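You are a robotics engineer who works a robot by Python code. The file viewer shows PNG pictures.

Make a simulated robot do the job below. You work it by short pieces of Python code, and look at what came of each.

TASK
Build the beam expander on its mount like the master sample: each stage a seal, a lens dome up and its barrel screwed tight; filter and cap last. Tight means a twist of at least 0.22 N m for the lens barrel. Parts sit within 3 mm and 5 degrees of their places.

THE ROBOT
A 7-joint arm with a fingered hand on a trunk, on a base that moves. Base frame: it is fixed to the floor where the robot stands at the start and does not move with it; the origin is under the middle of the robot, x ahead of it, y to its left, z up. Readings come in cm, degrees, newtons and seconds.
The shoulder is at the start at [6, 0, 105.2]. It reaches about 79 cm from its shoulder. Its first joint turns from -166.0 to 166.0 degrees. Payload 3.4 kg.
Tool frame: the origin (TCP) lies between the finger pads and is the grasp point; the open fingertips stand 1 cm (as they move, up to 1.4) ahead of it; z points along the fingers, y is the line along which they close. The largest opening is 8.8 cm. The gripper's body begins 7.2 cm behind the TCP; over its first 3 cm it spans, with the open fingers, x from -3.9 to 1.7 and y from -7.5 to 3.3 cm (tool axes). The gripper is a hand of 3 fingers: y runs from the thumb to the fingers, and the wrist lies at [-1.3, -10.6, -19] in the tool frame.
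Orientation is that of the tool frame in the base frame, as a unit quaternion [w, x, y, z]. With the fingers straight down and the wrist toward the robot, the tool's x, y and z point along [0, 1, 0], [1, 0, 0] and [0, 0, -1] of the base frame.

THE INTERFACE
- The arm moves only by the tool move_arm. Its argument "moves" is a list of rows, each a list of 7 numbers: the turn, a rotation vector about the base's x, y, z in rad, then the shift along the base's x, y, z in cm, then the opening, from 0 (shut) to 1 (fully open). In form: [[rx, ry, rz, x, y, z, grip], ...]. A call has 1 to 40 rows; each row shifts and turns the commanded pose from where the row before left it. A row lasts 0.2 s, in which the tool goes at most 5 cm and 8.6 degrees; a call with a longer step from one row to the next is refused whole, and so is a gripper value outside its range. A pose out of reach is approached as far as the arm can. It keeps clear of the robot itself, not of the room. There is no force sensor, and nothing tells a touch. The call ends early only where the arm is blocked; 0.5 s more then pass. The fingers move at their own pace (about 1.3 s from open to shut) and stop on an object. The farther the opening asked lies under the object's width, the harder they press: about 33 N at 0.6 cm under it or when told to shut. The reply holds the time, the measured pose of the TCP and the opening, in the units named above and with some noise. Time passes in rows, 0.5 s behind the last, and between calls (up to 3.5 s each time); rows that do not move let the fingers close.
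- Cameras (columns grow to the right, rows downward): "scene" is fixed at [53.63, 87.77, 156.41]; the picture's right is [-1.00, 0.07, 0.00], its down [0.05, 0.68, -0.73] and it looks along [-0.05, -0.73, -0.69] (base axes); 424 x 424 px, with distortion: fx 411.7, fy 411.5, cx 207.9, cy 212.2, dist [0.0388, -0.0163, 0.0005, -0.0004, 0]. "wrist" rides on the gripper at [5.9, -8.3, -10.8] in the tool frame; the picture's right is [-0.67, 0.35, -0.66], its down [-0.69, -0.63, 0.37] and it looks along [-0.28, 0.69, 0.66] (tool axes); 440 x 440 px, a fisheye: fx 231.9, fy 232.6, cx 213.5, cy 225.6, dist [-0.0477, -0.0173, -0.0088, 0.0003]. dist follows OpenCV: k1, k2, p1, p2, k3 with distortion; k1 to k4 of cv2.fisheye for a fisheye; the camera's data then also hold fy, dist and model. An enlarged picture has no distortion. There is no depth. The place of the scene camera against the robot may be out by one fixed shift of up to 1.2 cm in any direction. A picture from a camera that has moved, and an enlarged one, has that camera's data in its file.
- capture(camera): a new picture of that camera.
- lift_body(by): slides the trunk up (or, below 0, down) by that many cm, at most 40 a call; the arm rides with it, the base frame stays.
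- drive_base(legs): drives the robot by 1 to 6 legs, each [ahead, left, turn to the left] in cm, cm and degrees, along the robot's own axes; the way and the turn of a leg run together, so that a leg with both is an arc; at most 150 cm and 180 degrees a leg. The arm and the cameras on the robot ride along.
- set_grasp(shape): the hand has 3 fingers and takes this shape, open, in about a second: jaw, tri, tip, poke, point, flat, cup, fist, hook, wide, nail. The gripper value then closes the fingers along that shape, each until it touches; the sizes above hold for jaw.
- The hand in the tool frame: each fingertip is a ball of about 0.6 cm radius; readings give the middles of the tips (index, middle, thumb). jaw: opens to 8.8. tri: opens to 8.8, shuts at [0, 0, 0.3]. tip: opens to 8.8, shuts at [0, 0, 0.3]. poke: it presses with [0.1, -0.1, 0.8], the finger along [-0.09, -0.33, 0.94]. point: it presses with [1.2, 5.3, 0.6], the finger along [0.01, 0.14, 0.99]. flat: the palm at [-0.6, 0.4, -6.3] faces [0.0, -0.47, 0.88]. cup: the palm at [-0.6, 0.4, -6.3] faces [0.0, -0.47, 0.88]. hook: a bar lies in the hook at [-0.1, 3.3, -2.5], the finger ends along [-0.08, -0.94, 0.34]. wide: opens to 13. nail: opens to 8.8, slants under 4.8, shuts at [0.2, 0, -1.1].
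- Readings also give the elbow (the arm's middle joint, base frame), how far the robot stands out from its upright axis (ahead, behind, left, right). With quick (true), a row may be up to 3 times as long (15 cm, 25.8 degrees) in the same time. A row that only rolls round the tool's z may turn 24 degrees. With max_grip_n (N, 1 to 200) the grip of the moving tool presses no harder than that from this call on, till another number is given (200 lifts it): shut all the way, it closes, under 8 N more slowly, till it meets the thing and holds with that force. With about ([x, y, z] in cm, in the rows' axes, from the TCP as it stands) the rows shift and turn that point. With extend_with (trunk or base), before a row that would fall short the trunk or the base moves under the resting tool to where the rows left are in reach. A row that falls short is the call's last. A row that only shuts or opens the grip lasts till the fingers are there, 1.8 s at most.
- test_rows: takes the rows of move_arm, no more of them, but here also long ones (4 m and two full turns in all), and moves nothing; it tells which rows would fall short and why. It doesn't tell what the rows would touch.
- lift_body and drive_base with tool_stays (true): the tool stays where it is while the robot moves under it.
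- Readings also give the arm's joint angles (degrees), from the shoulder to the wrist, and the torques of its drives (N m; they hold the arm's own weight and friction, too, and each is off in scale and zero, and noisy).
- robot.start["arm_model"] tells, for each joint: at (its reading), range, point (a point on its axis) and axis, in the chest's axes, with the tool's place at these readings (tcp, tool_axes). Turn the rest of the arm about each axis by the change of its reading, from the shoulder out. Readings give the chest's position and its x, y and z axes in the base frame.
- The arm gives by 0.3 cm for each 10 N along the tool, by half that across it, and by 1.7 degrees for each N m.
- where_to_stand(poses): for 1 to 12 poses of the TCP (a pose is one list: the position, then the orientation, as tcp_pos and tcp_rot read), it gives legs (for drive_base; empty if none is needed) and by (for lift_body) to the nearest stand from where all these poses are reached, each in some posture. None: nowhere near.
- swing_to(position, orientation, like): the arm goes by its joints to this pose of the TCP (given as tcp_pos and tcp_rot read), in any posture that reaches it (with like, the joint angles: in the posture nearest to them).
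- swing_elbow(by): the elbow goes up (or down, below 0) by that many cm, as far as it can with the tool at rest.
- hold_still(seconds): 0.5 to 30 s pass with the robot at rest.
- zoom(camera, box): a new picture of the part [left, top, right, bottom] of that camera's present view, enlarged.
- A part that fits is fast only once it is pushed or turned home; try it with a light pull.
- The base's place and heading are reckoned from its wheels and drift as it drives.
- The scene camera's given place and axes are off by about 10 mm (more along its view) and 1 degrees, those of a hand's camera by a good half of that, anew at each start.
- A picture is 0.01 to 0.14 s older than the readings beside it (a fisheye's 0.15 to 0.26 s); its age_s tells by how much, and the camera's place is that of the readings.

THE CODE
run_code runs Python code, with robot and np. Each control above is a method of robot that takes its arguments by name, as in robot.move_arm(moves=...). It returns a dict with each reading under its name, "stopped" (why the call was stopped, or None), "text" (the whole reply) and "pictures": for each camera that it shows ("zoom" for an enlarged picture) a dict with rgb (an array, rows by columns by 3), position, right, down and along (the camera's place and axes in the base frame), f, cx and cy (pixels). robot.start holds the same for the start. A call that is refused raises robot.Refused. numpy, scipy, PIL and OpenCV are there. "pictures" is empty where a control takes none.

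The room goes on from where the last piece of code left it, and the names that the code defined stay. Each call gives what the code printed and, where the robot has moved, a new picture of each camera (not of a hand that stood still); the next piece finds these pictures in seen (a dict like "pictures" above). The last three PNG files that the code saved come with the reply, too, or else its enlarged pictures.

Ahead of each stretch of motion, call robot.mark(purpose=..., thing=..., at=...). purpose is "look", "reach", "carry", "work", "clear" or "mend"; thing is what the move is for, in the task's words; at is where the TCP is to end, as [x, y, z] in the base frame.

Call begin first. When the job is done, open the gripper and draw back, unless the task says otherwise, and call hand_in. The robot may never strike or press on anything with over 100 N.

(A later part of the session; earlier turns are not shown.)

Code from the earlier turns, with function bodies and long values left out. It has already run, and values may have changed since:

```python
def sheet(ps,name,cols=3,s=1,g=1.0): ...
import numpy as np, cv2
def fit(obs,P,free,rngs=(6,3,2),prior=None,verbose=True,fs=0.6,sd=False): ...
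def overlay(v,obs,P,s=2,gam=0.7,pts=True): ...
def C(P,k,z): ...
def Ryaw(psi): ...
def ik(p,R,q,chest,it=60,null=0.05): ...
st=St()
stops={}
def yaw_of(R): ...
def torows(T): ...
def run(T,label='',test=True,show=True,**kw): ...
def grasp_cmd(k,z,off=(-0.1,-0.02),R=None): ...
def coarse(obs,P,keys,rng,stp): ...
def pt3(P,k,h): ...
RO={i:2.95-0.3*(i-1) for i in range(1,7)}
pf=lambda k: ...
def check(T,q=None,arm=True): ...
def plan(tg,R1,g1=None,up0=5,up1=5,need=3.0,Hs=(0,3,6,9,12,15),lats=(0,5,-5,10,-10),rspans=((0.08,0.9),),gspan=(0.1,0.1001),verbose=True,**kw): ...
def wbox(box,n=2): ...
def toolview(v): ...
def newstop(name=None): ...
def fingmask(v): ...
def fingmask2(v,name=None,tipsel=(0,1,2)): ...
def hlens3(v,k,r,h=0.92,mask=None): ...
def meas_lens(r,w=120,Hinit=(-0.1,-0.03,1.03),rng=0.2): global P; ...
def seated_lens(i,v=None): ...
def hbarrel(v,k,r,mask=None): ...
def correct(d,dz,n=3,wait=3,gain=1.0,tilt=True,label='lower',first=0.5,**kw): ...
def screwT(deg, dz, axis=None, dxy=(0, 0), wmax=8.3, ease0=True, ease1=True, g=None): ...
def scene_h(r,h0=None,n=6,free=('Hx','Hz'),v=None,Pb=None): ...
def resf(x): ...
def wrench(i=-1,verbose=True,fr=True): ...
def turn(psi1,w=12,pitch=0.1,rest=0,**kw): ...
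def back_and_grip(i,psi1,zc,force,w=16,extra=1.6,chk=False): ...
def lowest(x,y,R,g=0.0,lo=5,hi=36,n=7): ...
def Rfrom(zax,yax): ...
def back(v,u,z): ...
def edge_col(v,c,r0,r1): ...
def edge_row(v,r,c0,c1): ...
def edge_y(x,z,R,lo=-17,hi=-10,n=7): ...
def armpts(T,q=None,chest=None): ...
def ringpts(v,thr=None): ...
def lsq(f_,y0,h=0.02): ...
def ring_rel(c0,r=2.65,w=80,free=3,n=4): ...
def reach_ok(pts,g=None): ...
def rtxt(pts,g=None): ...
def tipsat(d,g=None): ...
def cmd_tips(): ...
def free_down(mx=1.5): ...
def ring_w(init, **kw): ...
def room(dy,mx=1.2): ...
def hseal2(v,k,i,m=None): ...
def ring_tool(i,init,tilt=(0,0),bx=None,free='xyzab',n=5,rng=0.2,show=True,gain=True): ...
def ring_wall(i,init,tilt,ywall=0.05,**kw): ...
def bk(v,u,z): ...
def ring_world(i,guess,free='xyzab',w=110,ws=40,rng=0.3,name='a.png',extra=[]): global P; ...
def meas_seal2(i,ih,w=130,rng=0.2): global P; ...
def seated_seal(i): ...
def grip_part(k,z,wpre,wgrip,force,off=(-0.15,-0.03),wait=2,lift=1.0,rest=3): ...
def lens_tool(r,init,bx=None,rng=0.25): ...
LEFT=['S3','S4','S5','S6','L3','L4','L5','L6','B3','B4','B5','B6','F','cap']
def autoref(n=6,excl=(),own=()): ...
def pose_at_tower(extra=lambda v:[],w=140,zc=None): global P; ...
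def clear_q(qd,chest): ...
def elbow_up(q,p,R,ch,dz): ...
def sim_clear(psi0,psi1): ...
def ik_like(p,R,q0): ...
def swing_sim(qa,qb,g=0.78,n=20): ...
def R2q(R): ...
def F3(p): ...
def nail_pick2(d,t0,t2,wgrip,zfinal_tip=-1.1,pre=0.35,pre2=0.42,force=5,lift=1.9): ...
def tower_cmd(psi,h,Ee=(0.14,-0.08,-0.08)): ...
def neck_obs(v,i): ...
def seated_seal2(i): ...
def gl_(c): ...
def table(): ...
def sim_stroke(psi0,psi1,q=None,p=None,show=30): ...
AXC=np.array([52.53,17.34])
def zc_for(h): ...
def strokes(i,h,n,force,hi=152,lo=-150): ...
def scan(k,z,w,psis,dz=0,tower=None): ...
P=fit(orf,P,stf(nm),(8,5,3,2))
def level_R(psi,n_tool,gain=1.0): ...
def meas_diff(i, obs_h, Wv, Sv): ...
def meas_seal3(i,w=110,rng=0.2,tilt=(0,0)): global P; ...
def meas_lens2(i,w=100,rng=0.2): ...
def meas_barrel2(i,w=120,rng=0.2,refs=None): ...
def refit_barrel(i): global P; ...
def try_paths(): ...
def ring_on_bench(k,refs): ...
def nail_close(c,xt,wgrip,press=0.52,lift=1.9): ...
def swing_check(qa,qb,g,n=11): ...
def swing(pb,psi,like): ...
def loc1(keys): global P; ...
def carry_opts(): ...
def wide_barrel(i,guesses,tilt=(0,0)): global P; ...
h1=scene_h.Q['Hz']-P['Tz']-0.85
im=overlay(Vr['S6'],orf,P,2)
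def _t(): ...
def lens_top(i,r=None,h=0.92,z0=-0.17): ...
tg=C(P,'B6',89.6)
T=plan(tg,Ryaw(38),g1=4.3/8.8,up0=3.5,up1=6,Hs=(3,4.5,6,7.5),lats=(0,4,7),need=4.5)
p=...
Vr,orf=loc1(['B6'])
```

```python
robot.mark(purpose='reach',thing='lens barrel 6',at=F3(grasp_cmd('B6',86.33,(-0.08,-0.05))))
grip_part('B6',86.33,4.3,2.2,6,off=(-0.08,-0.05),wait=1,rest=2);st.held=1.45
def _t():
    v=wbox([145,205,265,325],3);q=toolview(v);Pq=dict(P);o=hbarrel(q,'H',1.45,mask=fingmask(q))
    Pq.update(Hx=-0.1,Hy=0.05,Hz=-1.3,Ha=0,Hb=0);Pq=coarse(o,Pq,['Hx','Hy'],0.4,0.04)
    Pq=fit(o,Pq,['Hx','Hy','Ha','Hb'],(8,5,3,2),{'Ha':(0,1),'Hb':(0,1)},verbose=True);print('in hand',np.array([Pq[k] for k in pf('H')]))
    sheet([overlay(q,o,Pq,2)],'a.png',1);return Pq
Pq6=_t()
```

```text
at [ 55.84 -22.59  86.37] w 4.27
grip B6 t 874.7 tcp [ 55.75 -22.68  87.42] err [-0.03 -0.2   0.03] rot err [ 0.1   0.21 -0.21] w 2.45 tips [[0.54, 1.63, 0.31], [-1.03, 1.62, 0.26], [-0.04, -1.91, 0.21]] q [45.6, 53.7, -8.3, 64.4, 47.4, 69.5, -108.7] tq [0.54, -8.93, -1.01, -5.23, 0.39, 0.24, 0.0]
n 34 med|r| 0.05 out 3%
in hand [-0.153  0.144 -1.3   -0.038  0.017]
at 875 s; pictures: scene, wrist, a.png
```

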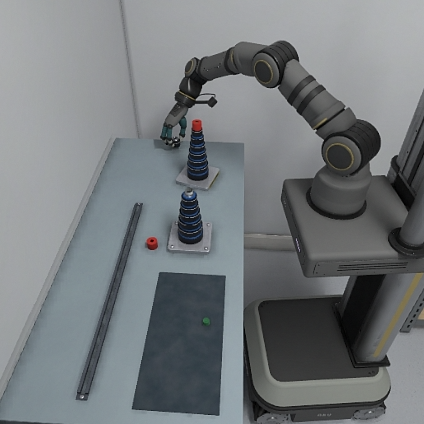

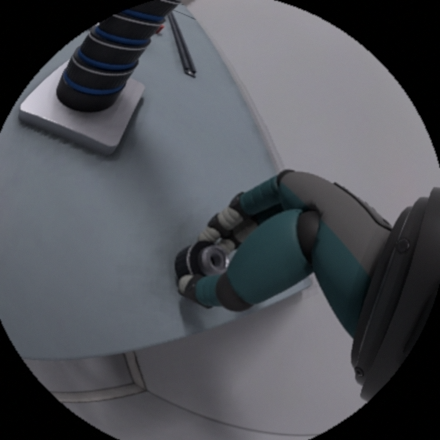

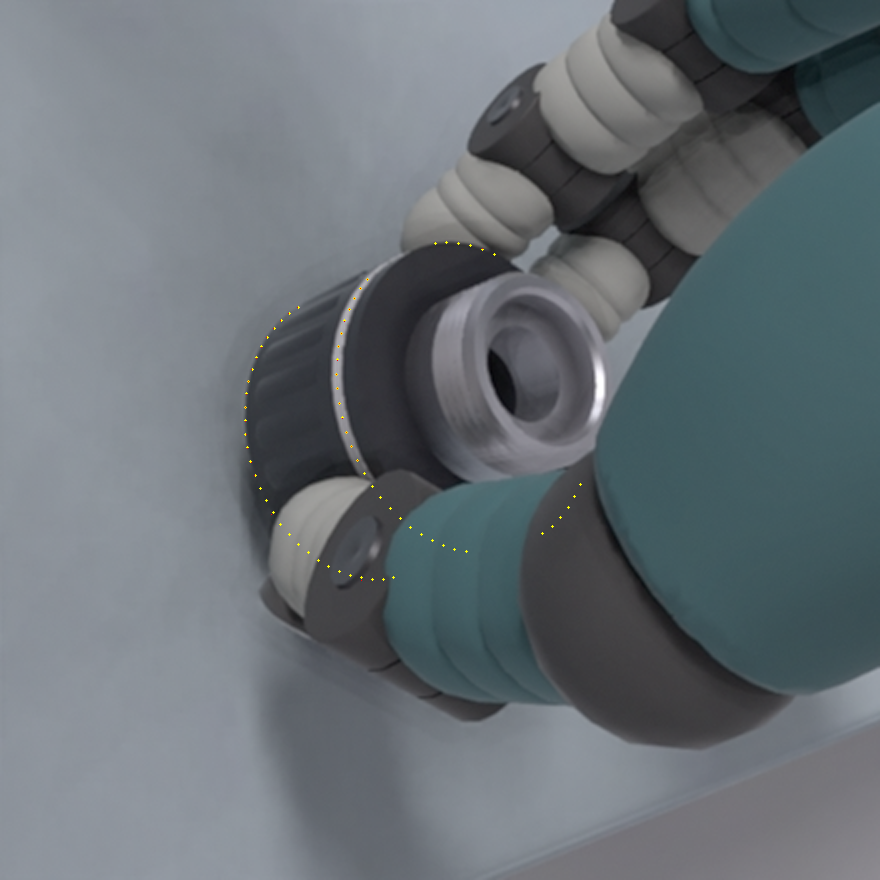

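```python
st.inhand=np.array([-0.153,-0.144,1.3]);LEFT.remove('B6')
tg=tower_cmd(165,1.2,(0.05,0.10,-0.05));print(tg)
T=plan(tg,Ryaw(165),up0=6,up1=2.0,Hs=(3,4.5,6,7.5),lats=(0,-4,4),rspans=((0.3,0.97),(0.45,0.97),(0.55,0.97)),need=4,vmax=4.2,acc=0.9,v0=0.6,v1=0.4)
for p,R,g_ in T: print(p.round(1),round(yaw_of(R)),round(g_*8.8,1))
print(robot.test_rows(moves=torows(T))['text'])
```

```text
[ 52.341  17.226 102.275]
plan rows 24 H,lat,rs (4.5, 0, (0.3, 0.97)) {'master': 4.2, 'tower': 4.2, 'wall': 13.4, 'reach': 52.5, 'j6': 70.1, 'elz': 118.3} {'master': (9, 14), 'wall': (18, 12), 'tower': (20, 14)} [   4.   34.   18.   70.    7.  110. -151.]
[ 55.8 -22.5  88.4] 38 2.2
[ 55.8 -22.5  90.4] 38 2.2
[ 55.8 -22.4  93.2] 38 2.2
[ 55.7 -21.8  96.9] 38 2.2
[ 55.6 -19.9 100.6] 38 2.2
[ 55.3 -17.  103.5] 40 2.2
[ 55.1 -14.1 105.2] 48 2.2
[ 54.8 -11.6 106.2] 56 2.2
[ 54.7  -9.4 107. ] 64 2.2
[ 54.5  -7.4 107.6] 72 2.2
[ 54.3  -5.4 108. ] 80 2.2
[ 54.1  -3.5 108.4] 88 2.2
[ 54.   -1.6 108.6] 96 2.2
[ 53.8   0.3 108.7] 104 2.2
[ 53.6   2.1 108.8] 112 2.2
[ 53.5   4.1 108.7] 120 2.2
[ 53.3   6.  108.5] 128 2.2
[ 53.1   8.1 108.2] 136 2.2
[ 52.9  10.3 107.8] 144 2.2
[ 52.7  12.7 107.1] 152 2.2
[ 52.5  14.9 106.2] 158 2.2
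[ 52.4  16.7 104.7] 163 2.2
[ 52.3  17.2 103.1] 165 2.2
[ 52.3  17.2 102.3] 165 2.2
every row is in reach
fingertips at the last pose, as now bent (base frame): [[50.7, 17.1, 102.0], [51.1, 18.6, 102.0], [54.2, 16.7, 102.1]]
at 875 s; pictures: scene, wrist
```

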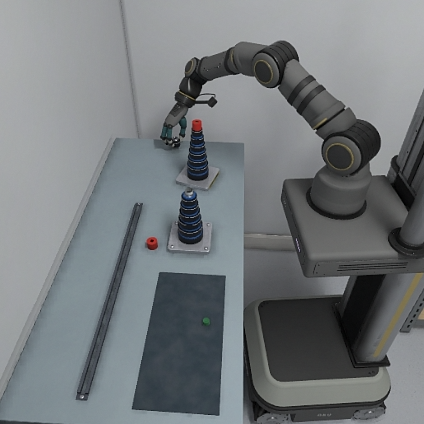

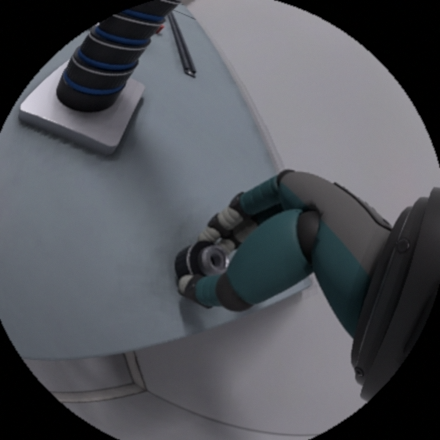

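```python
robot.mark(purpose='carry',thing='lens barrel 6',at=F3(tg))
r=run(T+[T[-1]]*3,'over tower',test=False);st.psi=165
d2=meas_barrel2(6,90,refs=['cap','F'])
```

```text
over tower t 880.2 tcp [ 52.25  17.27 102.31] err [-0.09  0.04  0.04] rot err [-0.07  0.09 -0.37] w 2.41 tips [[0.54, 1.63, 0.31], [-1.03, 1.62, 0.26], [-0.04, -1.91, 0.21]] q [15.0, 36.8, 34.4, 70.4, 0.3, 109.7, -145.3] tq [0.63, -7.31, 0.5, -4.77, 0.21, 0.51, -0.02]
n 176 med|r| 0.14 out 1%
tool [ 52.275  17.416 102.352] true-cmd [-0.066  0.19   0.077] tilt [-0.236  0.14  -0.327]
n 140 med|r| 0.38 out 3%
barrel bottom from neck top [-0.14   0.113  1.334] tilt -0.66 0.86 in tool [-0.176 -0.116  1.292] sd [0.009, 0.006, 0.003, 0.266, 0.167]
top barrel as seen here [ 0.003  0.005 -0.004]
differential [-0.143  0.108  1.338]
at 880 s; pictures: scene, wrist, a.png
```

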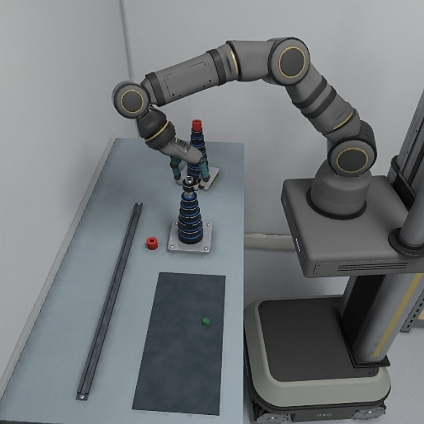

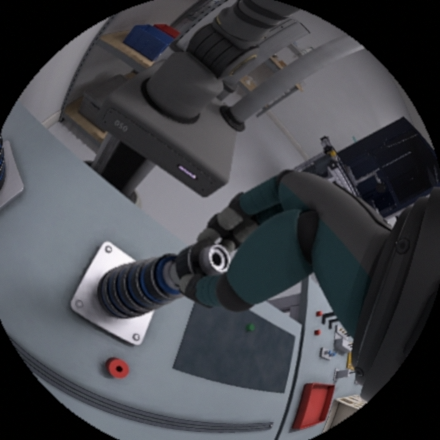

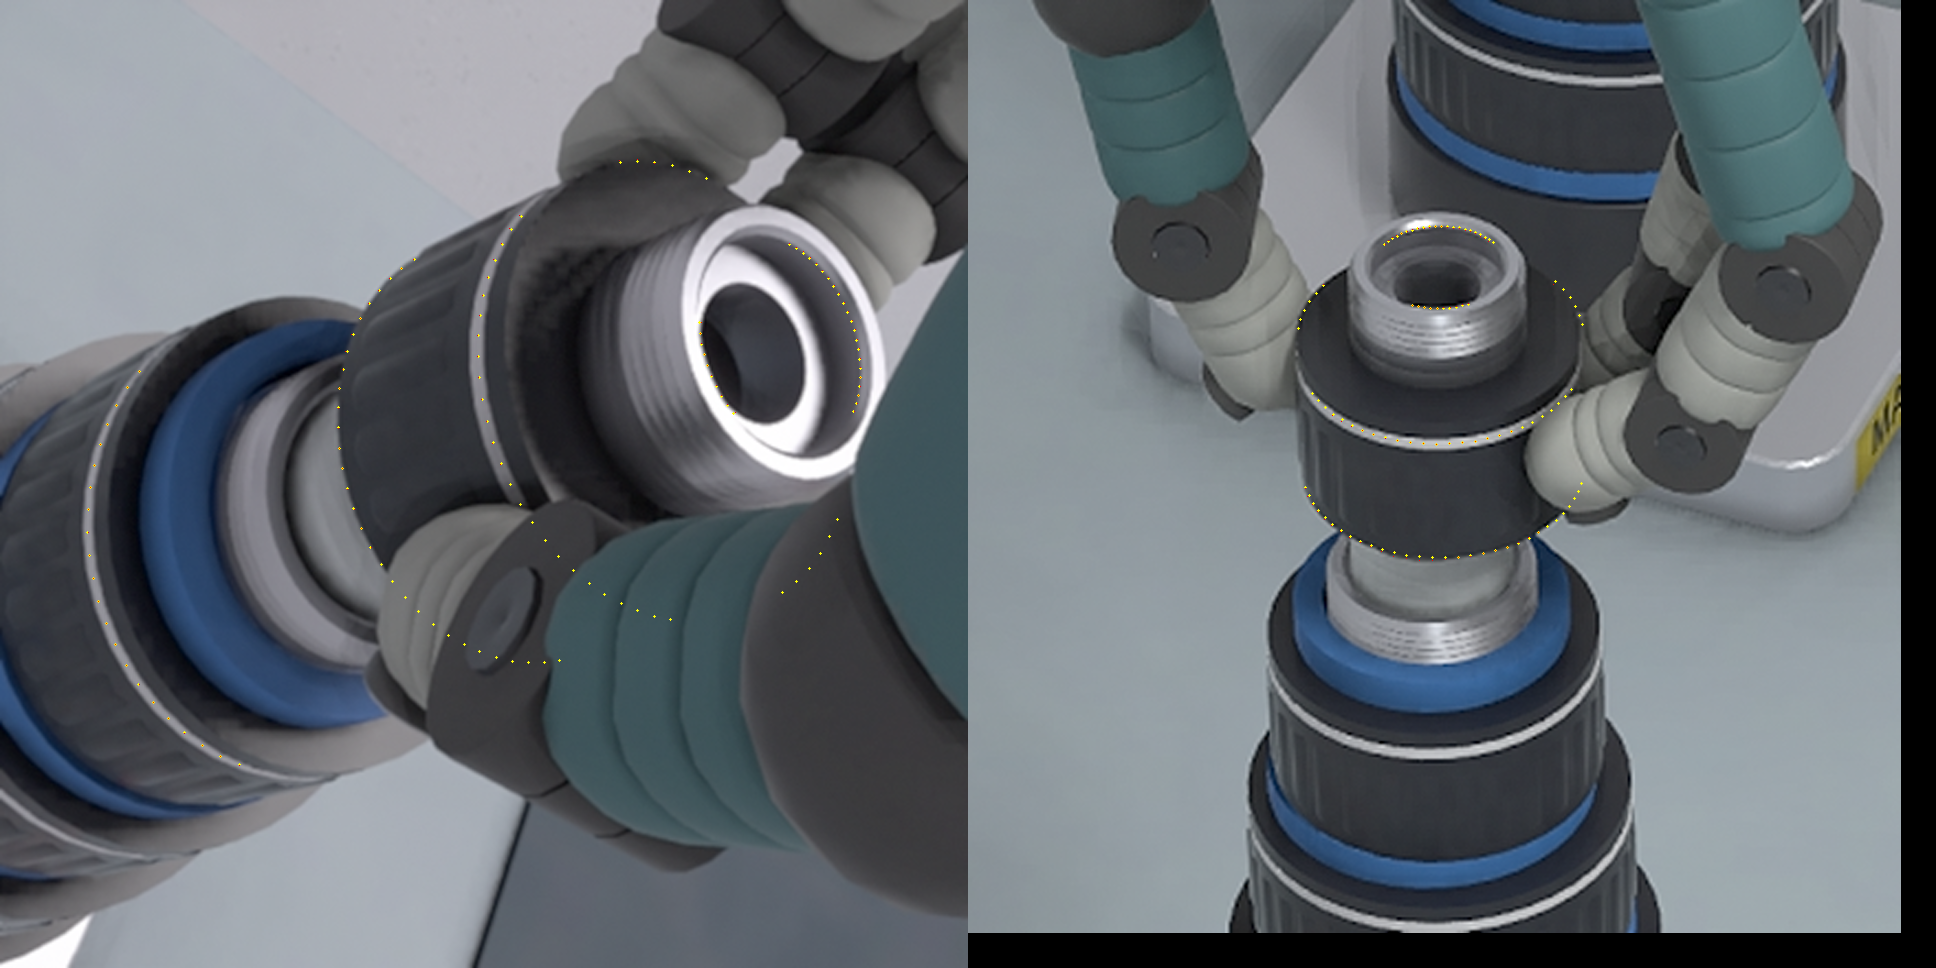

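```python
d2=refit_barrel(6)
robot.mark(purpose='carry',thing='lens barrel 6',at=F3(st.cp+[-d2[0],-d2[1],0.14-d2[2]]))
correct(d2,0.14-d2[2],n=5,gain=0.6,first=0.4)
d2=meas_barrel2(6,90,rng=0.1,refs=['cap','F']);d2=refit_barrel(6)
```

```text
n 108 med|r| 0.22 out 3%
top barrel as seen here [ 0.003  0.005 -0.004]
refit [-0.15   0.114  1.331] tilt -0.05 0.57 in tool [-0.18  -0.108  1.299]
lower t 882.0 tcp [ 52.47  17.14 101.04] err [-0.02  0.04 -0.04] rot err [ 0.07  0.   -0.37] w 2.41 tips [[0.54, 1.63, 0.31], [-1.03, 1.62, 0.26], [-0.04, -1.91, 0.21]] q [15.4, 37.7, 34.2, 71.3, -0.1, 108.0, -146.2] tq [0.34, -6.91, 0.44, -5.07, 0.13, 0.56, 0.0]
n 178 med|r| 0.14 out 1%
tool [ 52.476  17.259 101.107] true-cmd [-0.015  0.155  0.024] tilt [-0.067  0.099 -0.364]
n 139 med|r| 0.31 out 1%
barrel bottom from neck top [ 0.058 -0.031  0.096] tilt -0.3 0.06 in tool [-0.177 -0.111  1.287] sd [0.01, 0.006, 0.003, 0.289, 0.168]
top barrel as seen here [ 0.003  0.005 -0.003]
differential [ 0.054 -0.036  0.099]
n 104 med|r| 0.16 out 3%
top barrel as seen here [ 0.003  0.005 -0.003]
refit [ 0.039 -0.031  0.093] tilt 0.4 -0.18 in tool [-0.177 -0.095  1.293]
at 882 s; pictures: scene, wrist, a.png
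```

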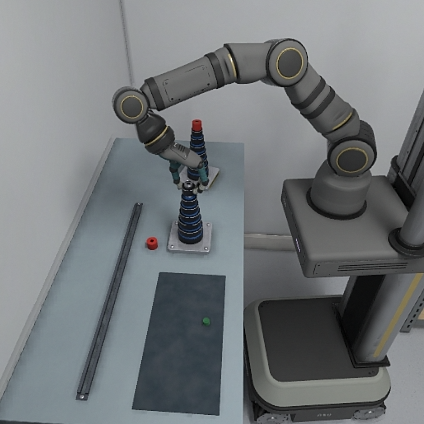

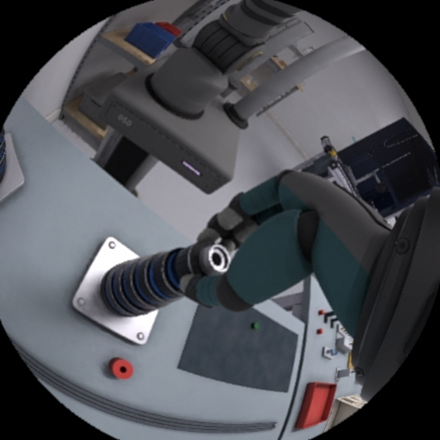

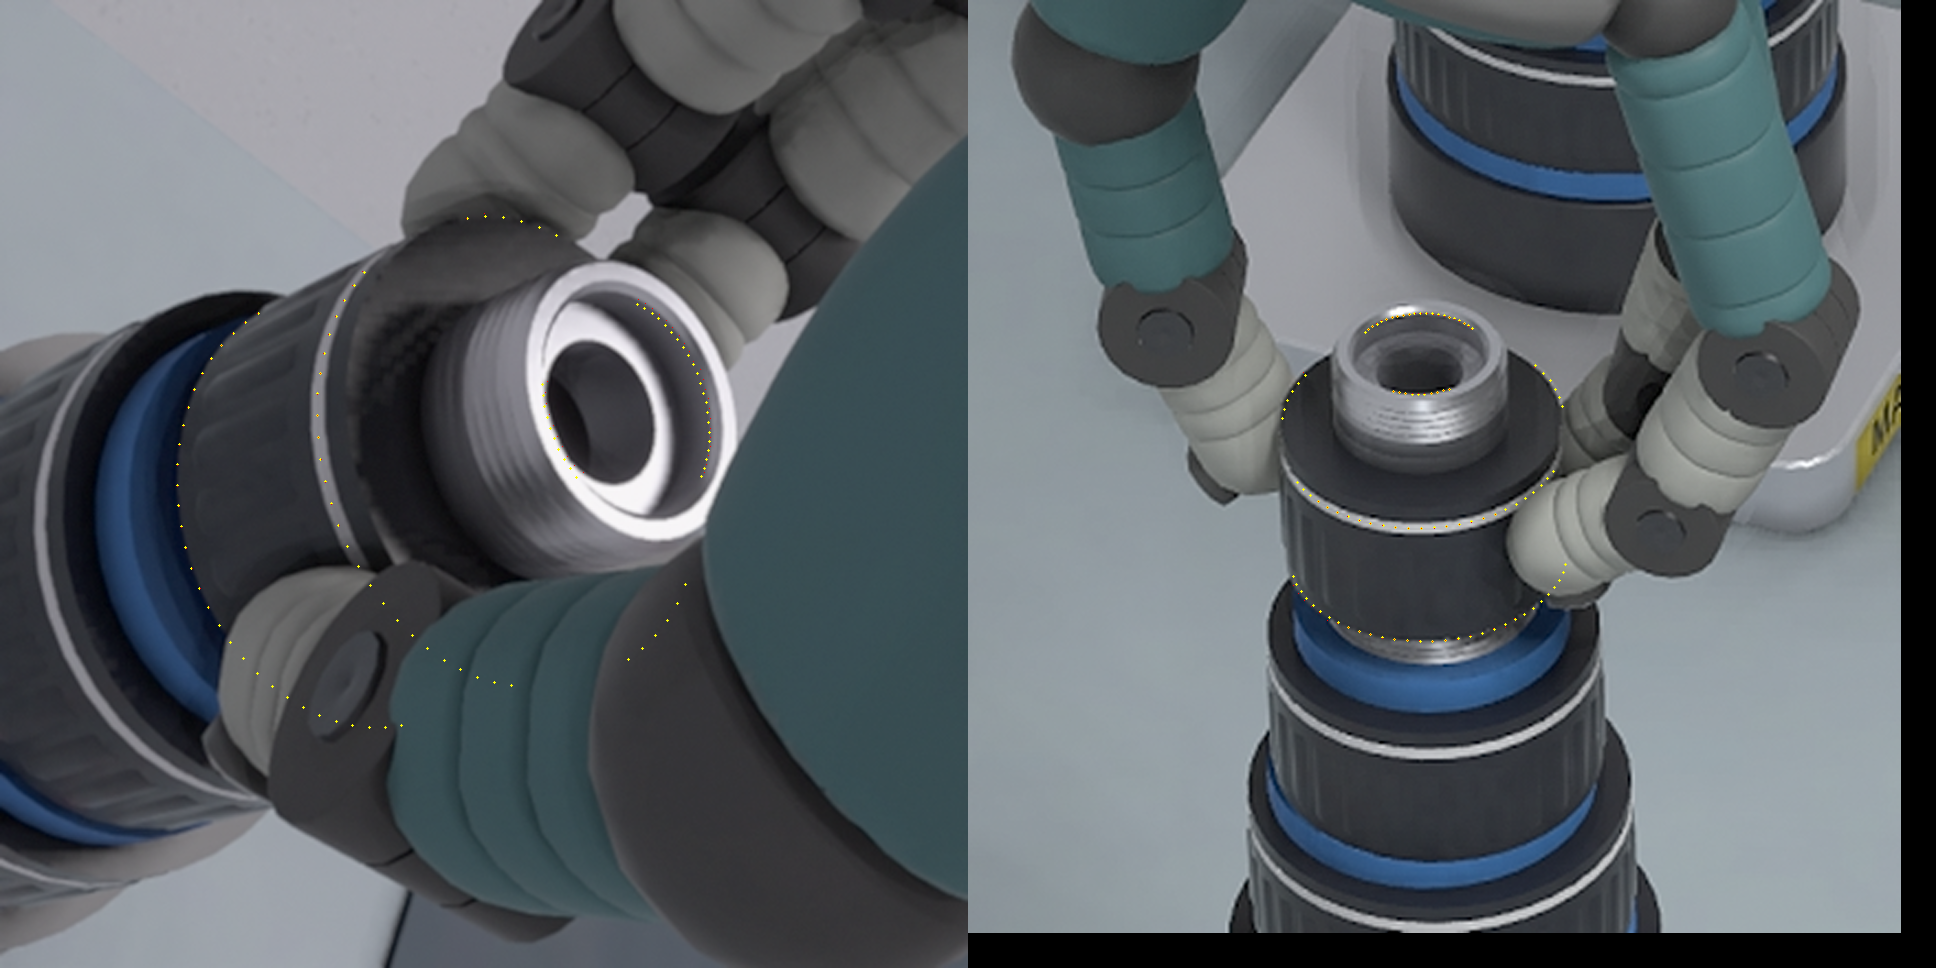

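```python
robot.mark(purpose='carry',thing='lens barrel 6',at=F3(st.cp+[-0.04,0.03,-0.3]))
correct(np.array([0.04,-0.028,0]),-0.30,tilt=False,first=0.34)
d2=meas_barrel2(6,90,rng=0.1,refs=['cap','F']);d2=refit_barrel(6);wrench()
```

```text
lower t 883.2 tcp [ 52.39  17.14 100.88] err [-0.06  0.01  0.1 ] rot err [ 0.23 -0.02 -0.44] w 2.32 tips [[0.54, 1.63, 0.31], [-0.87, 1.64, 0.34], [-0.13, -1.91, 0.19]] q [15.4, 37.7, 34.2, 71.8, -0.1, 107.5, -146.2] tq [0.81, -6.71, 0.22, -4.31, -0.18, 0.16, -0.03]
n 177 med|r| 0.15 out 1%
tool [ 52.434  17.289 100.892] true-cmd [-0.017  0.156  0.109] tilt [-0.054  0.065 -0.395]
n 140 med|r| 0.32 out 1%
barrel bottom from neck top [ 0.01   0.002 -0.111] tilt -0.2 0.25 in tool [-0.178 -0.105  1.28 ] sd [0.009, 0.006, 0.003, 0.272, 0.166]
top barrel as seen here [ 0.003  0.004 -0.003]
differential [ 0.008 -0.003 -0.108]
n 109 med|r| 0.20 out 2%
top barrel as seen here [ 0.003  0.004 -0.003]
refit [ 0.001  0.003 -0.114] tilt 0.27 0.02 in tool [-0.181 -0.097  1.285]
277 lower excess [ 0.44  0.15 -0.35  0.03 -0.32 -0.29 -0.03] F [ 1.2 -0.8 -1.2] M [-0.025 -0.025  0.037] sd [0.52 0.32 0.46 0.06 0.08 0.05]
at 883 s; pictures: scene, wrist, a.png
```

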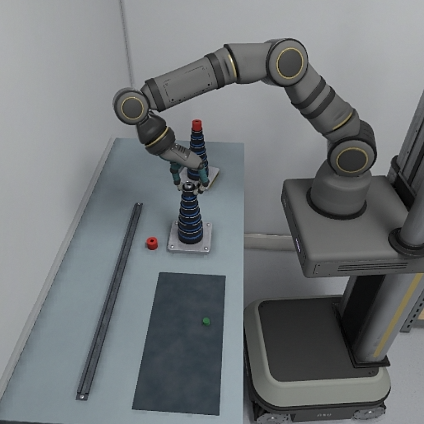

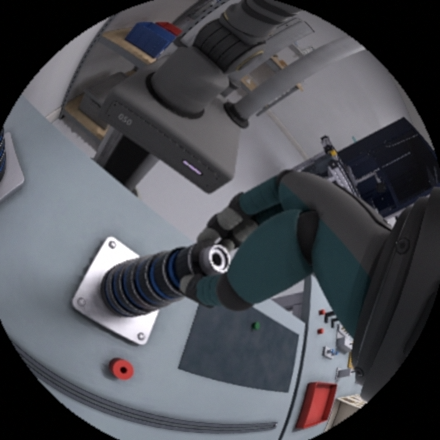

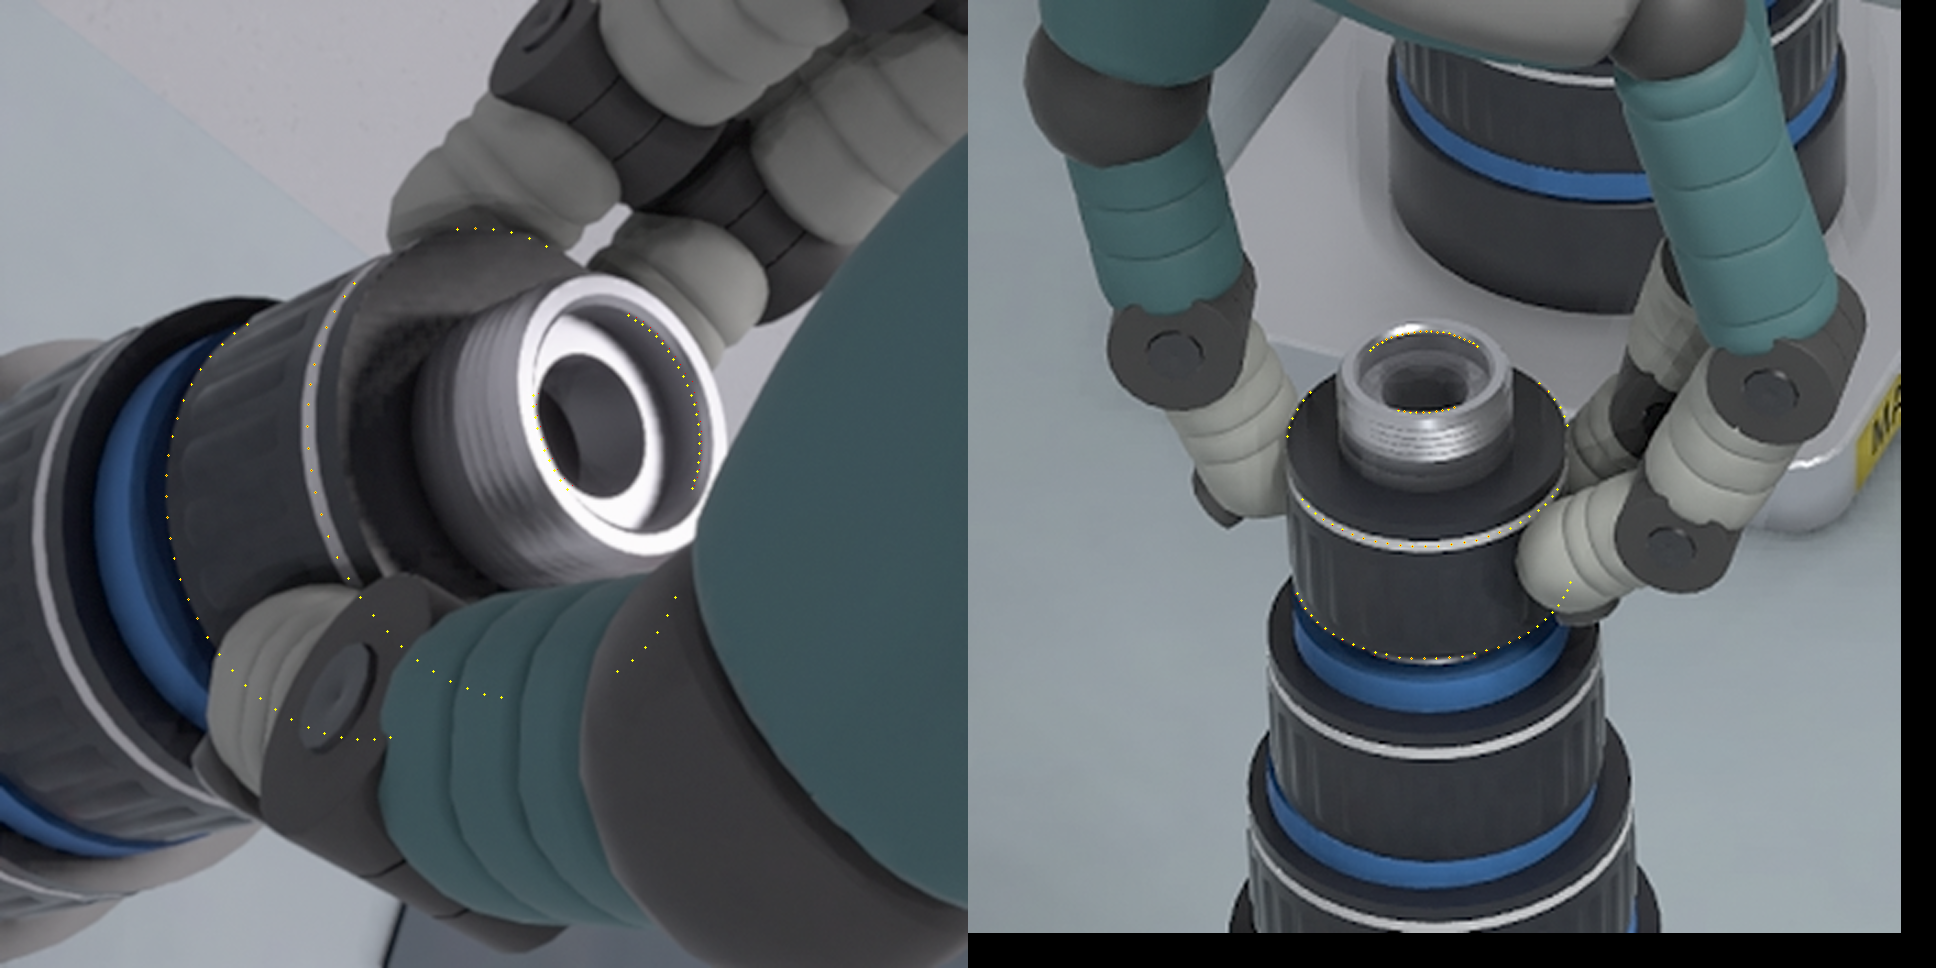

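```python
im0=scene_h(RO[6],-0.114);h=scene_h.Q['Hz']-P['Tz']-0.85
T=screwT(-290,-0.075,dxy=(-0.06,0.06),g=0.0);print(len(T),T[-1][0])
c_=check(T);print(c_)
robot.mark(purpose='work',thing='lens barrel 6',at=F3(T[-1][0]))
r=run(T,'turn 1',max_grip_n=12);st.psi=-125;wrench()
im=scene_h(RO[6],h-0.08);h1=scene_h.Q['Hz']-P['Tz']-0.85;print(h,h1)
sheet([im0,im],'a.png',2)
```

```text
scene: barrel bottom from neck top [ 0.023  0.    -0.122] tilt 0 0 sd 0.005
37 [ 52.624  17.159 100.708]
({'master': 12.5, 'tower': 8.5, 'wall': 14.1, 'reach': 50.2, 'j6': 26.6, 'elz': 116.0}, {'master': (5, 13), 'wall': (0, 12), 'tower': (36, 10)}, array([111., -65.,  89.,  81.,  30., 106., 105.]))
turn 1 t 891.4 tcp [ 52.71  17.21 100.71] err [0.09 0.05 0.  ] rot err [-0.17  0.17 -0.02] w 2.08 tips [[0.5, 1.47, 0.21], [-0.87, 1.59, 0.38], [-0.07, -1.83, 0.22]] q [111.8, -64.4, 90.6, 80.6, 28.9, 106.2, 105.4] tq [0.03, 6.75, -4.55, -1.95, -0.42, 0.08, -0.04]
278 turn 1 excess [-0.47  0.29  0.07  0.24  0.18  0.02 -0.03] F [-0.1  0.4 -0.2] M [ 0.066 -0.032  0.012] sd [0.49 0.4  0.45 0.06 0.08 0.06]
Traceback (most recent call last):
  File "code316", line 6, in <module>
    im=scene_h(RO[6],h-0.08);h1=scene_h.Q['Hz']-P['Tz']-0.85;print(h,h1)
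  File "code84", line 4, in scene_h
    newstop();v=sz(pt3(P,'T',2.0),44,n)
    ~~~~~~~^^
  File "code57", line 7, in newstop
    name=name or 'n%d'%len(stops); _newstop(name); updAC(); return name
                                                   ~~~~~^^
  File "code57", line 4, in updAC
    if 'pc' not in s: s['Rc']=Rc(s['f']).T@A_; s['pc']=s['f']['position']-s['Rc']@c_
                                                                          ~~~~~~~^~~
ValueError: setting an array element with a sequence. The requested array has an inhomogeneous shape after 1 dimensions. The detected shape was (3,) + inhomogeneous part.
at 891 s; pictures: scene, wrist, 4150_zoom.png, 4151_zoom.png, 4152_zoom.png
```

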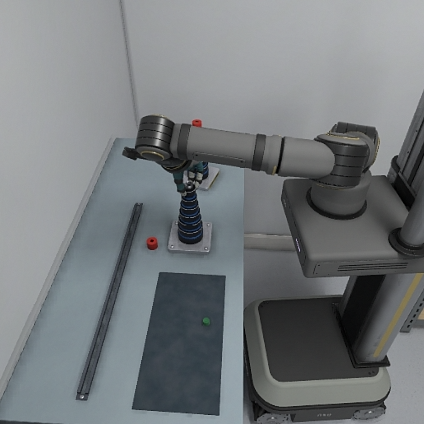

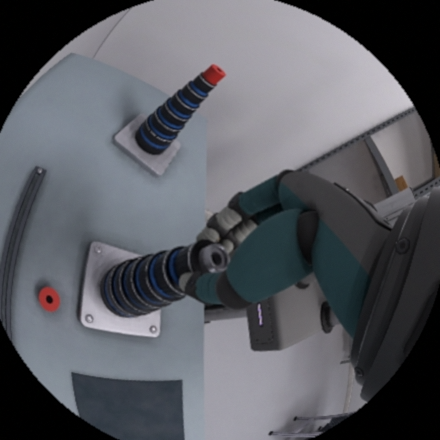

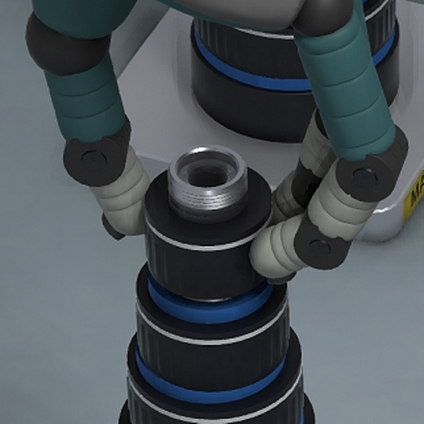

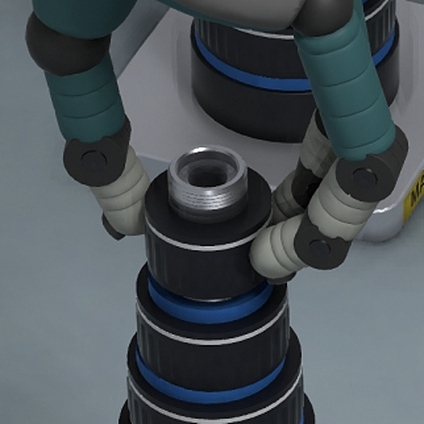

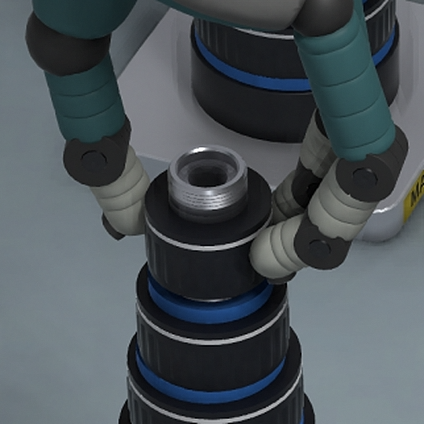

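```python
def _t():
    out=[]
    for k,s in list(stops.items())[-6:]:
        if 'pc' in s: out.append(s['Rc'].T@(s['f']['position']-s['pc']))
    print(np.array(out));return out[-1]
c_=_t()
im=scene_h(RO[6],h-0.08);h1=scene_h.Q['Hz']-P['Tz']-0.85;print(h,h1)
sheet([im0,im],'a.png',2)
def _t():
    q=st.q.copy()
    for psi in np.linspace(-125,170,31):
        q,e,el=ik(st.cp,Ryaw(psi),q,st.chest,10,null=0)
        print(round(psi),np.degrees(q).round(0),round(e,3),el.round(0),clear_q(np.degrees(q),st.chest)[0].min())
_t()
```

```text
[[  5.947  -8.33  -10.807]
 [  5.947  -8.33  -10.807]
 [  5.947  -8.33  -10.807]
 [  5.947  -8.33  -10.807]
 [  5.947  -8.33  -10.807]]
scene: barrel bottom from neck top [ 0.02   0.    -0.207] tilt 0 0 sd 0.011
-0.12241976401751342 -0.20689269969931556
-125 [111. -64.  90.  82.  29. 105. 106.] 0.0 [ 27.  31. 116.] 32.9
-115 [106. -63.  90.  86.  27.  99.  98.] 0.0 [ 25.  31. 117.] 33.2
-105 [102. -62.  89.  91.  25.  92.  91.] 0.0 [ 23.  32. 118.] 33.3
-96 [ 97. -60.  88.  96.  23.  85.  85.] 0.0 [ 21.  32. 118.] 33.3
-86 [ 92. -58.  87. 100.  21.  77.  78.] 0.0 [ 20.  32. 119.] 33.0
-76 [ 88. -55.  85. 105.  20.  70.  71.] 0.0 [ 18.  31. 120.] 32.5
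-66 [ 83. -52.  84. 110.  19.  63.  64.] 0.0 [ 16.  31. 122.] 31.9
-56 [ 79. -48.  82. 114.  18.  55.  56.] 0.0 [ 15.  29. 123.] 31.1
-46 [ 74. -44.  79. 119.  17.  48.  48.] 0.0 [ 14.  28. 125.] 30.1
-36 [ 69. -38.  76. 122.  15.  41.  40.] 0.0 [ 13.  26. 126.] 29.0
-27 [ 64. -32.  72. 125.  14.  36.  31.] 0.0 [ 13.  23. 128.] 27.7
-17 [ 57. -26.  65. 127.  12.  31.  21.] 0.0 [ 12.  20. 129.] 26.4
-7 [ 48. -20.  56. 129.  13.  27.   9.] 0.0 [ 13.  17. 130.] 25.0
3 [ 38. -16.  44. 129.  17.  26.  -7.] 0.0 [ 13.  15. 131.] 23.5
13 [ 29. -13.  33. 129.  25.  27. -26.] 0.0 [ 14.  13. 131.] 22.1
22 [ 24. -10.  26. 128.  33.  30. -44.] 0.0 [ 14.  12. 131.] 20.7
32 [ 21.  -8.  21. 126.  39.  35. -60.] 0.0 [ 15.  11. 131.] 19.4
42 [ 21.  -5.  18. 123.  42.  41. -72.] 0.0 [ 17.  11. 131.] 18.3
52 [ 21.  -1.  17. 119.  43.  48. -81.] 0.0 [ 18.  10. 131.] 17.4
62 [ 21.   2.  17. 115.  42.  54. -89.] 0.0 [ 20.   9. 131.] 16.8
72 [ 21.   6.  17. 111.  40.  60. -96.] 0.0 [ 21.   9. 131.] 16.4
82 [  21.   10.   17.  106.   38.   66. -102.] 0.0 [ 23.   8. 130.] 16.5
91 [  21.   14.   18.  102.   34.   72. -108.] 0.0 [ 25.   8. 130.] 16.8
101 [  20.   18.   19.   97.   31.   78. -113.] 0.0 [ 26.   7. 129.] 17.5
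111 [  19.   22.   20.   92.   27.   83. -118.] 0.0 [ 28.   7. 128.] 18.4
121 [  18.   25.   21.   87.   23.   88. -123.] 0.0 [ 29.   7. 127.] 19.3
131 [  16.   28.   22.   83.   19.   93. -128.] 0.0 [ 30.   7. 127.] 20.2
140 [  15.   31.   23.   79.   15.   98. -134.] 0.0 [ 31.   7. 126.] 20.9
150 [  13.   34.   25.   76.   10.  102. -140.] 0.0 [ 32.   8. 125.] 21.6
160 [  11.   36.   26.   73.    5.  106. -146.] 0.0 [ 33.   8. 125.] 22.2
170 [   9.   37.   27.   71.    0.  109. -153.] 0.0 [ 33.   9. 124.] 22.7
at 891 s; pictures: a.png
```

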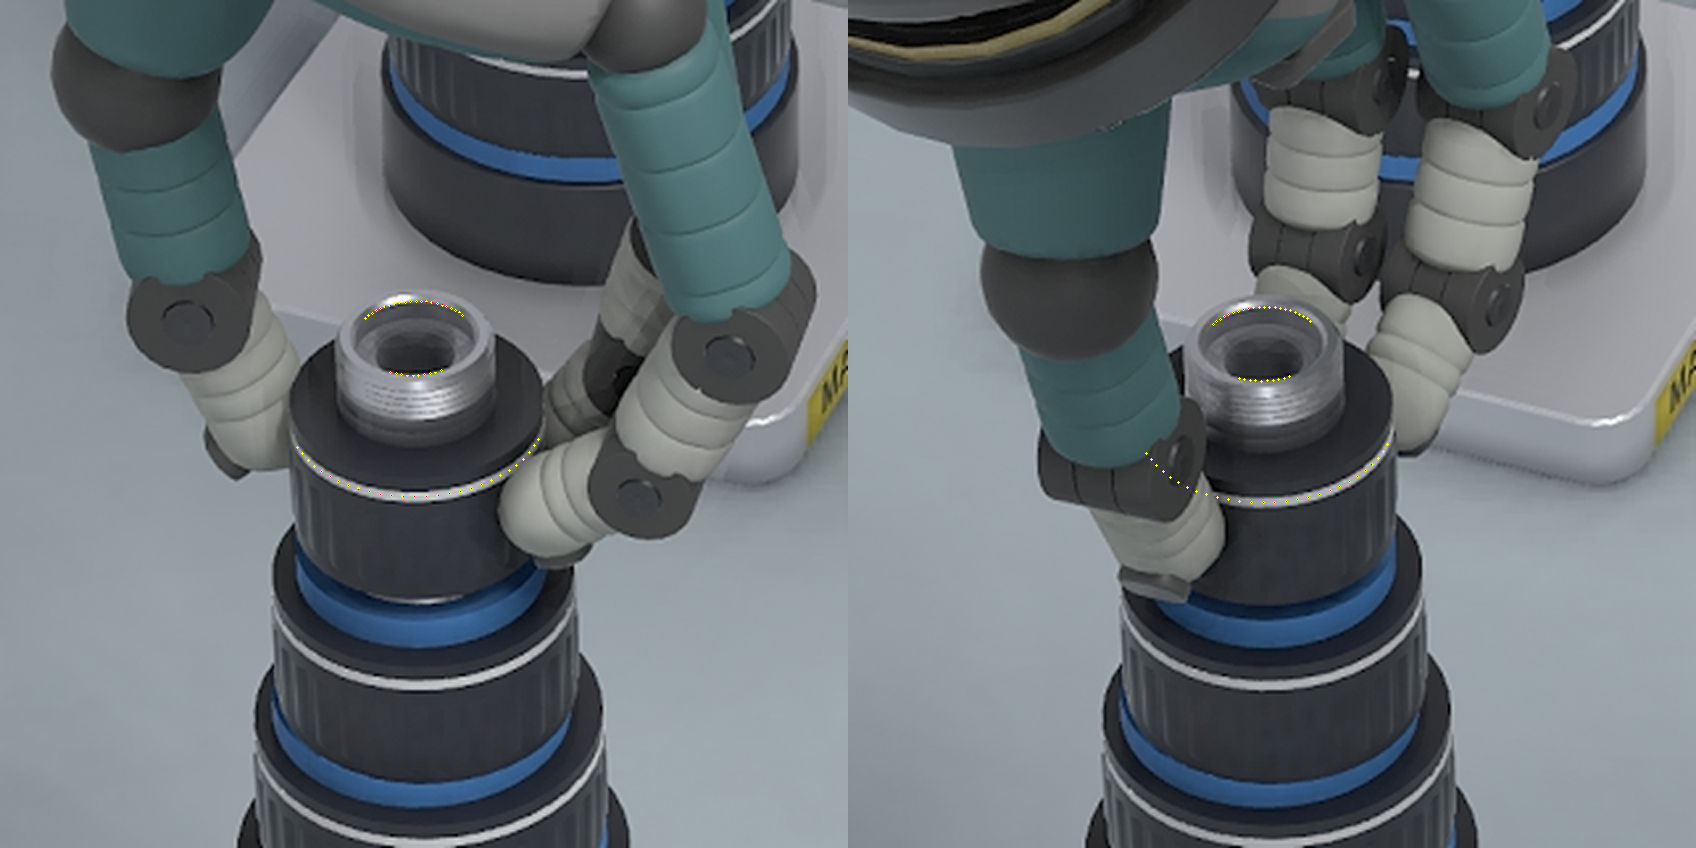

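```python
h=strokes(6,h1,1,14,hi=172,lo=-131);print(h,sim_clear(st.psi,172))
```

```text
back t 899.0 err [ 0.11 -0.17  0.08] w 2.39 q [10.1, 37.8, 29.0, 69.8, -1.4, 109.9, -153.1] clear 12.6
turn t 905.1 err [ 0.02 -0.08 -0.03] rot [-0.17  0.19 -0.47] w 2.21 tips [[0.49, 1.68, 0.31], [-0.87, 1.52, 0.18], [-0.03, -1.86, 0.21]] q [114.3, -61.6, 94.5, 78.5, 27.7, 108.6, 113.0]
280 turn excess [ 1.21  0.04 -0.25  0.49 -0.16  0.05  0.14] F [-0.1 -1.4 -0.3] M [ 0.068  0.018 -0.183] sd [0.5  0.39 0.46 0.06 0.08 0.06]
scene: barrel bottom from neck top [ 0.017  0.    -0.282] tilt 0 0 sd 0.006
-0.28206039074262035 16.5
at 905 s; pictures: scene, wrist, a.png
```

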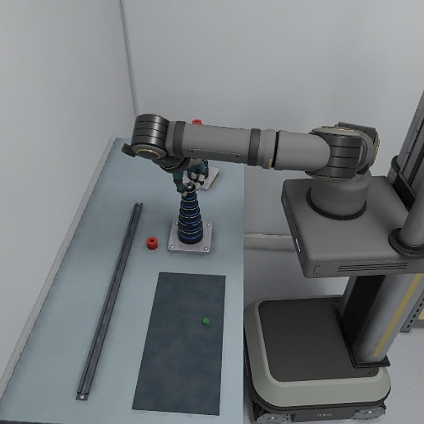

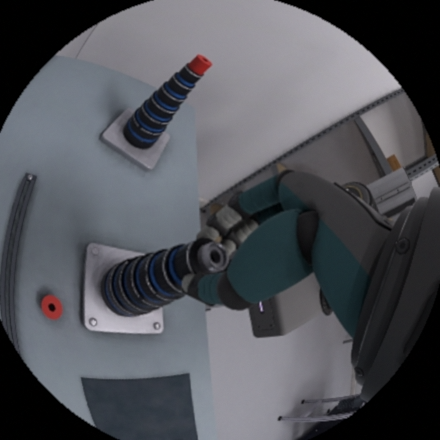

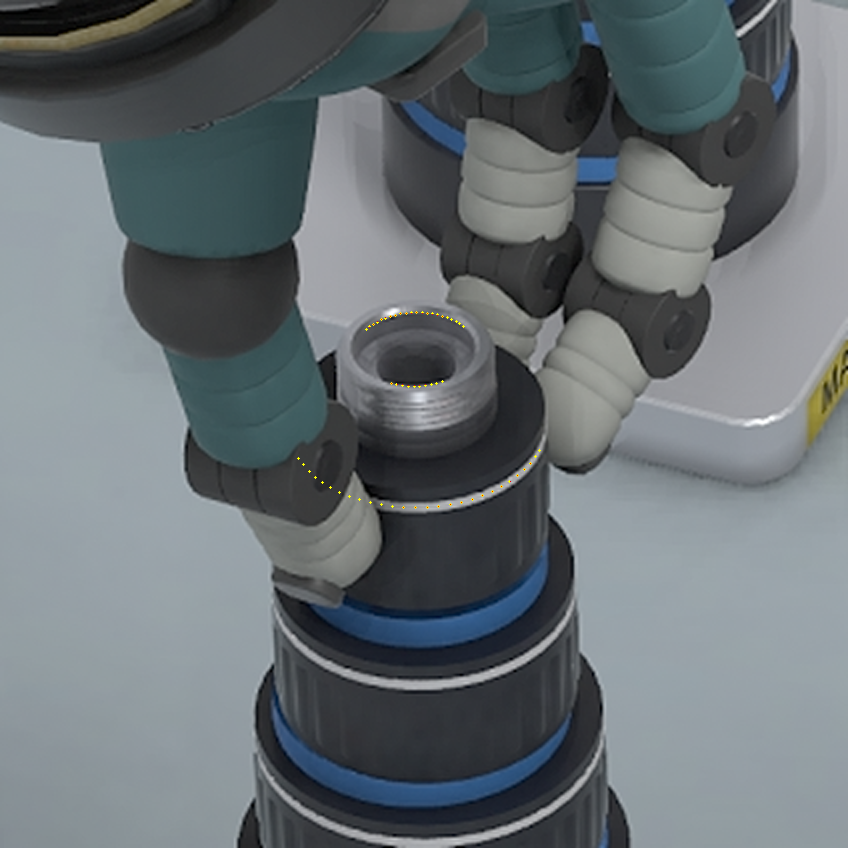

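```python
h=strokes(6,h,2,14,hi=174,lo=-132);print(h,sim_clear(st.psi,172))
```

```text
back t 912.7 err [-0.09 -0.16  0.02] w 2.12 q [7.5, 37.0, 25.4, 70.0, -0.8, 110.3, -156.0] clear 12.6
turn t 918.8 err [ 0.09 -0.11 -0.01] rot [-0.04 -0.11  0.16] w 1.87 tips [[0.46, 1.59, 0.44], [-1.08, 1.49, 0.26], [0.07, -1.8, 0.21]] q [114.7, -58.2, 98.4, 78.8, 24.7, 107.1, 116.3]
282 turn excess [-0.65 -0.23  0.57 -0.19  0.53  0.56 -0.03] F [-1.5  2.7 -0.2] M [ 0.037  0.023 -0.126] sd [0.49 0.39 0.46 0.06 0.08 0.06]
scene: barrel bottom from neck top [ 0.011  0.    -0.377] tilt 0 0 sd 0.007
back t 926.6 err [ 0.   -0.25  0.03] w 1.96 q [4.3, 36.5, 20.4, 70.0, 1.2, 110.1, -158.0] clear 99
turn t 932.7 err [-0.05 -0.04  0.05] rot [-0.3  -0.13 -0.2 ] w 1.84 tips [[0.56, 1.55, 0.4], [-0.82, 1.6, 0.38], [0.02, -1.83, 0.2]] q [116.2, -52.9, 105.4, 78.6, 19.2, 105.4, 121.5]
284 turn excess [-0.82 -0.27  0.45 -0.72  0.74  0.27 -0.02] F [0.1 3.5 0.3] M [ 0.058  0.031 -0.154] sd [0.49 0.39 0.47 0.06 0.08 0.06]
scene: barrel bottom from neck top [ 0.017  0.    -0.462] tilt 0 0 sd 0.007
-0.4624511780113124 16.4
at 933 s; pictures: scene, wrist, a.png
```

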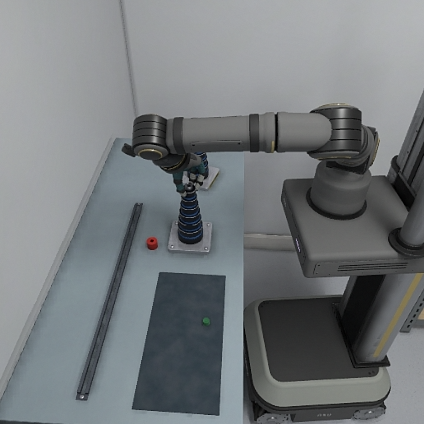

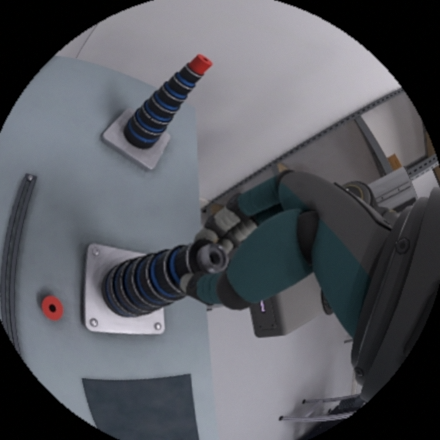

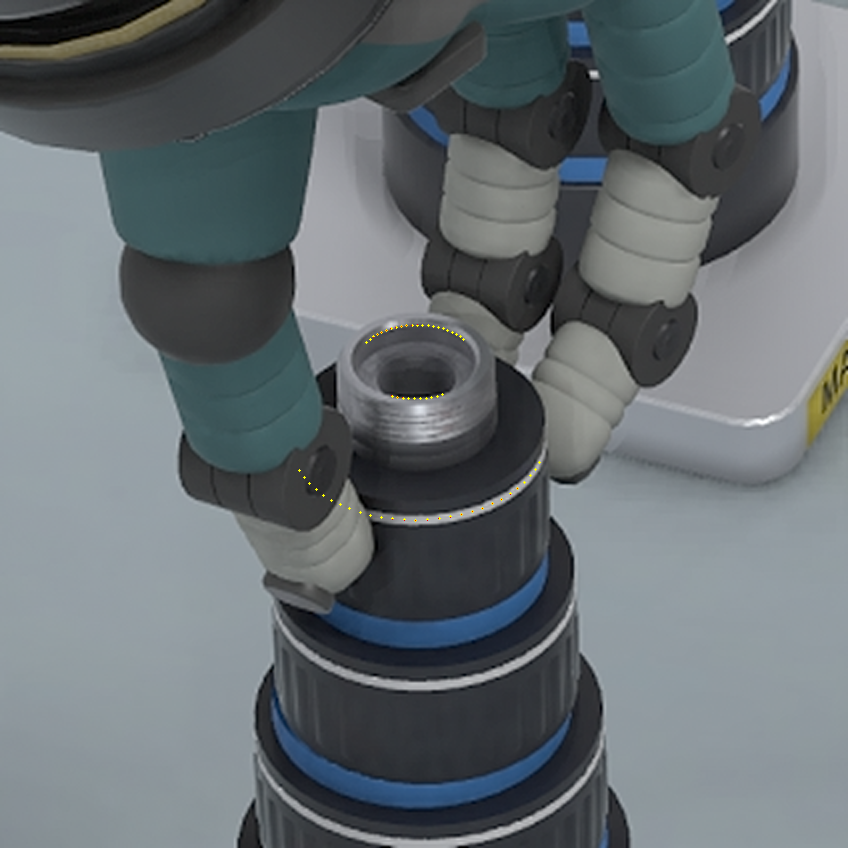

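```python
robot.mark(purpose='work',thing='lens barrel 6',at=F3(np.r_[AXC,zc_for(h-0.06)]))
assert sim_clear(st.psi,170)>3
back_and_grip(6,170,zc_for(h),35,chk=True)
turn(-88,test=False,pitch=0.085)
im=scene_h(RO[6],h-0.06);h1=scene_h.Q['Hz']-P['Tz']-0.85;print(h1,(h-h1)*3600)
sheet([im],'a.png',1)
```

```text
back t 940.5 err [-0.07 -0.01 -0.  ] w 1.89 q [0.0, 35.3, 12.2, 70.6, 6.5, 109.3, -157.6] clear 12.5
turn t 945.8 err [ 0.31 -0.03 -0.03] rot [-0.33 -0.69  0.64] w 1.45 tips [[0.58, 1.31, 0.24], [-1.14, 1.56, 0.38], [-0.18, -1.75, 0.2]] q [22.4, 26.0, 60.4, 99.3, -51.5, 94.8, 136.0]
286 turn excess [-0.12  0.28 -0.51  0.71  0.96  1.12  0.15] F [-5.2 -0.8  0.5] M [ 0.033  0.079 -0.45 ] sd [0.42 0.37 0.46 0.07 0.07 0.06]
scene: barrel bottom from neck top [ 0.007  0.    -0.505] tilt 0 0 sd 0.013
-0.5050099267866187 153.21149559110268
at 946 s; pictures: scene, wrist, a.png
```

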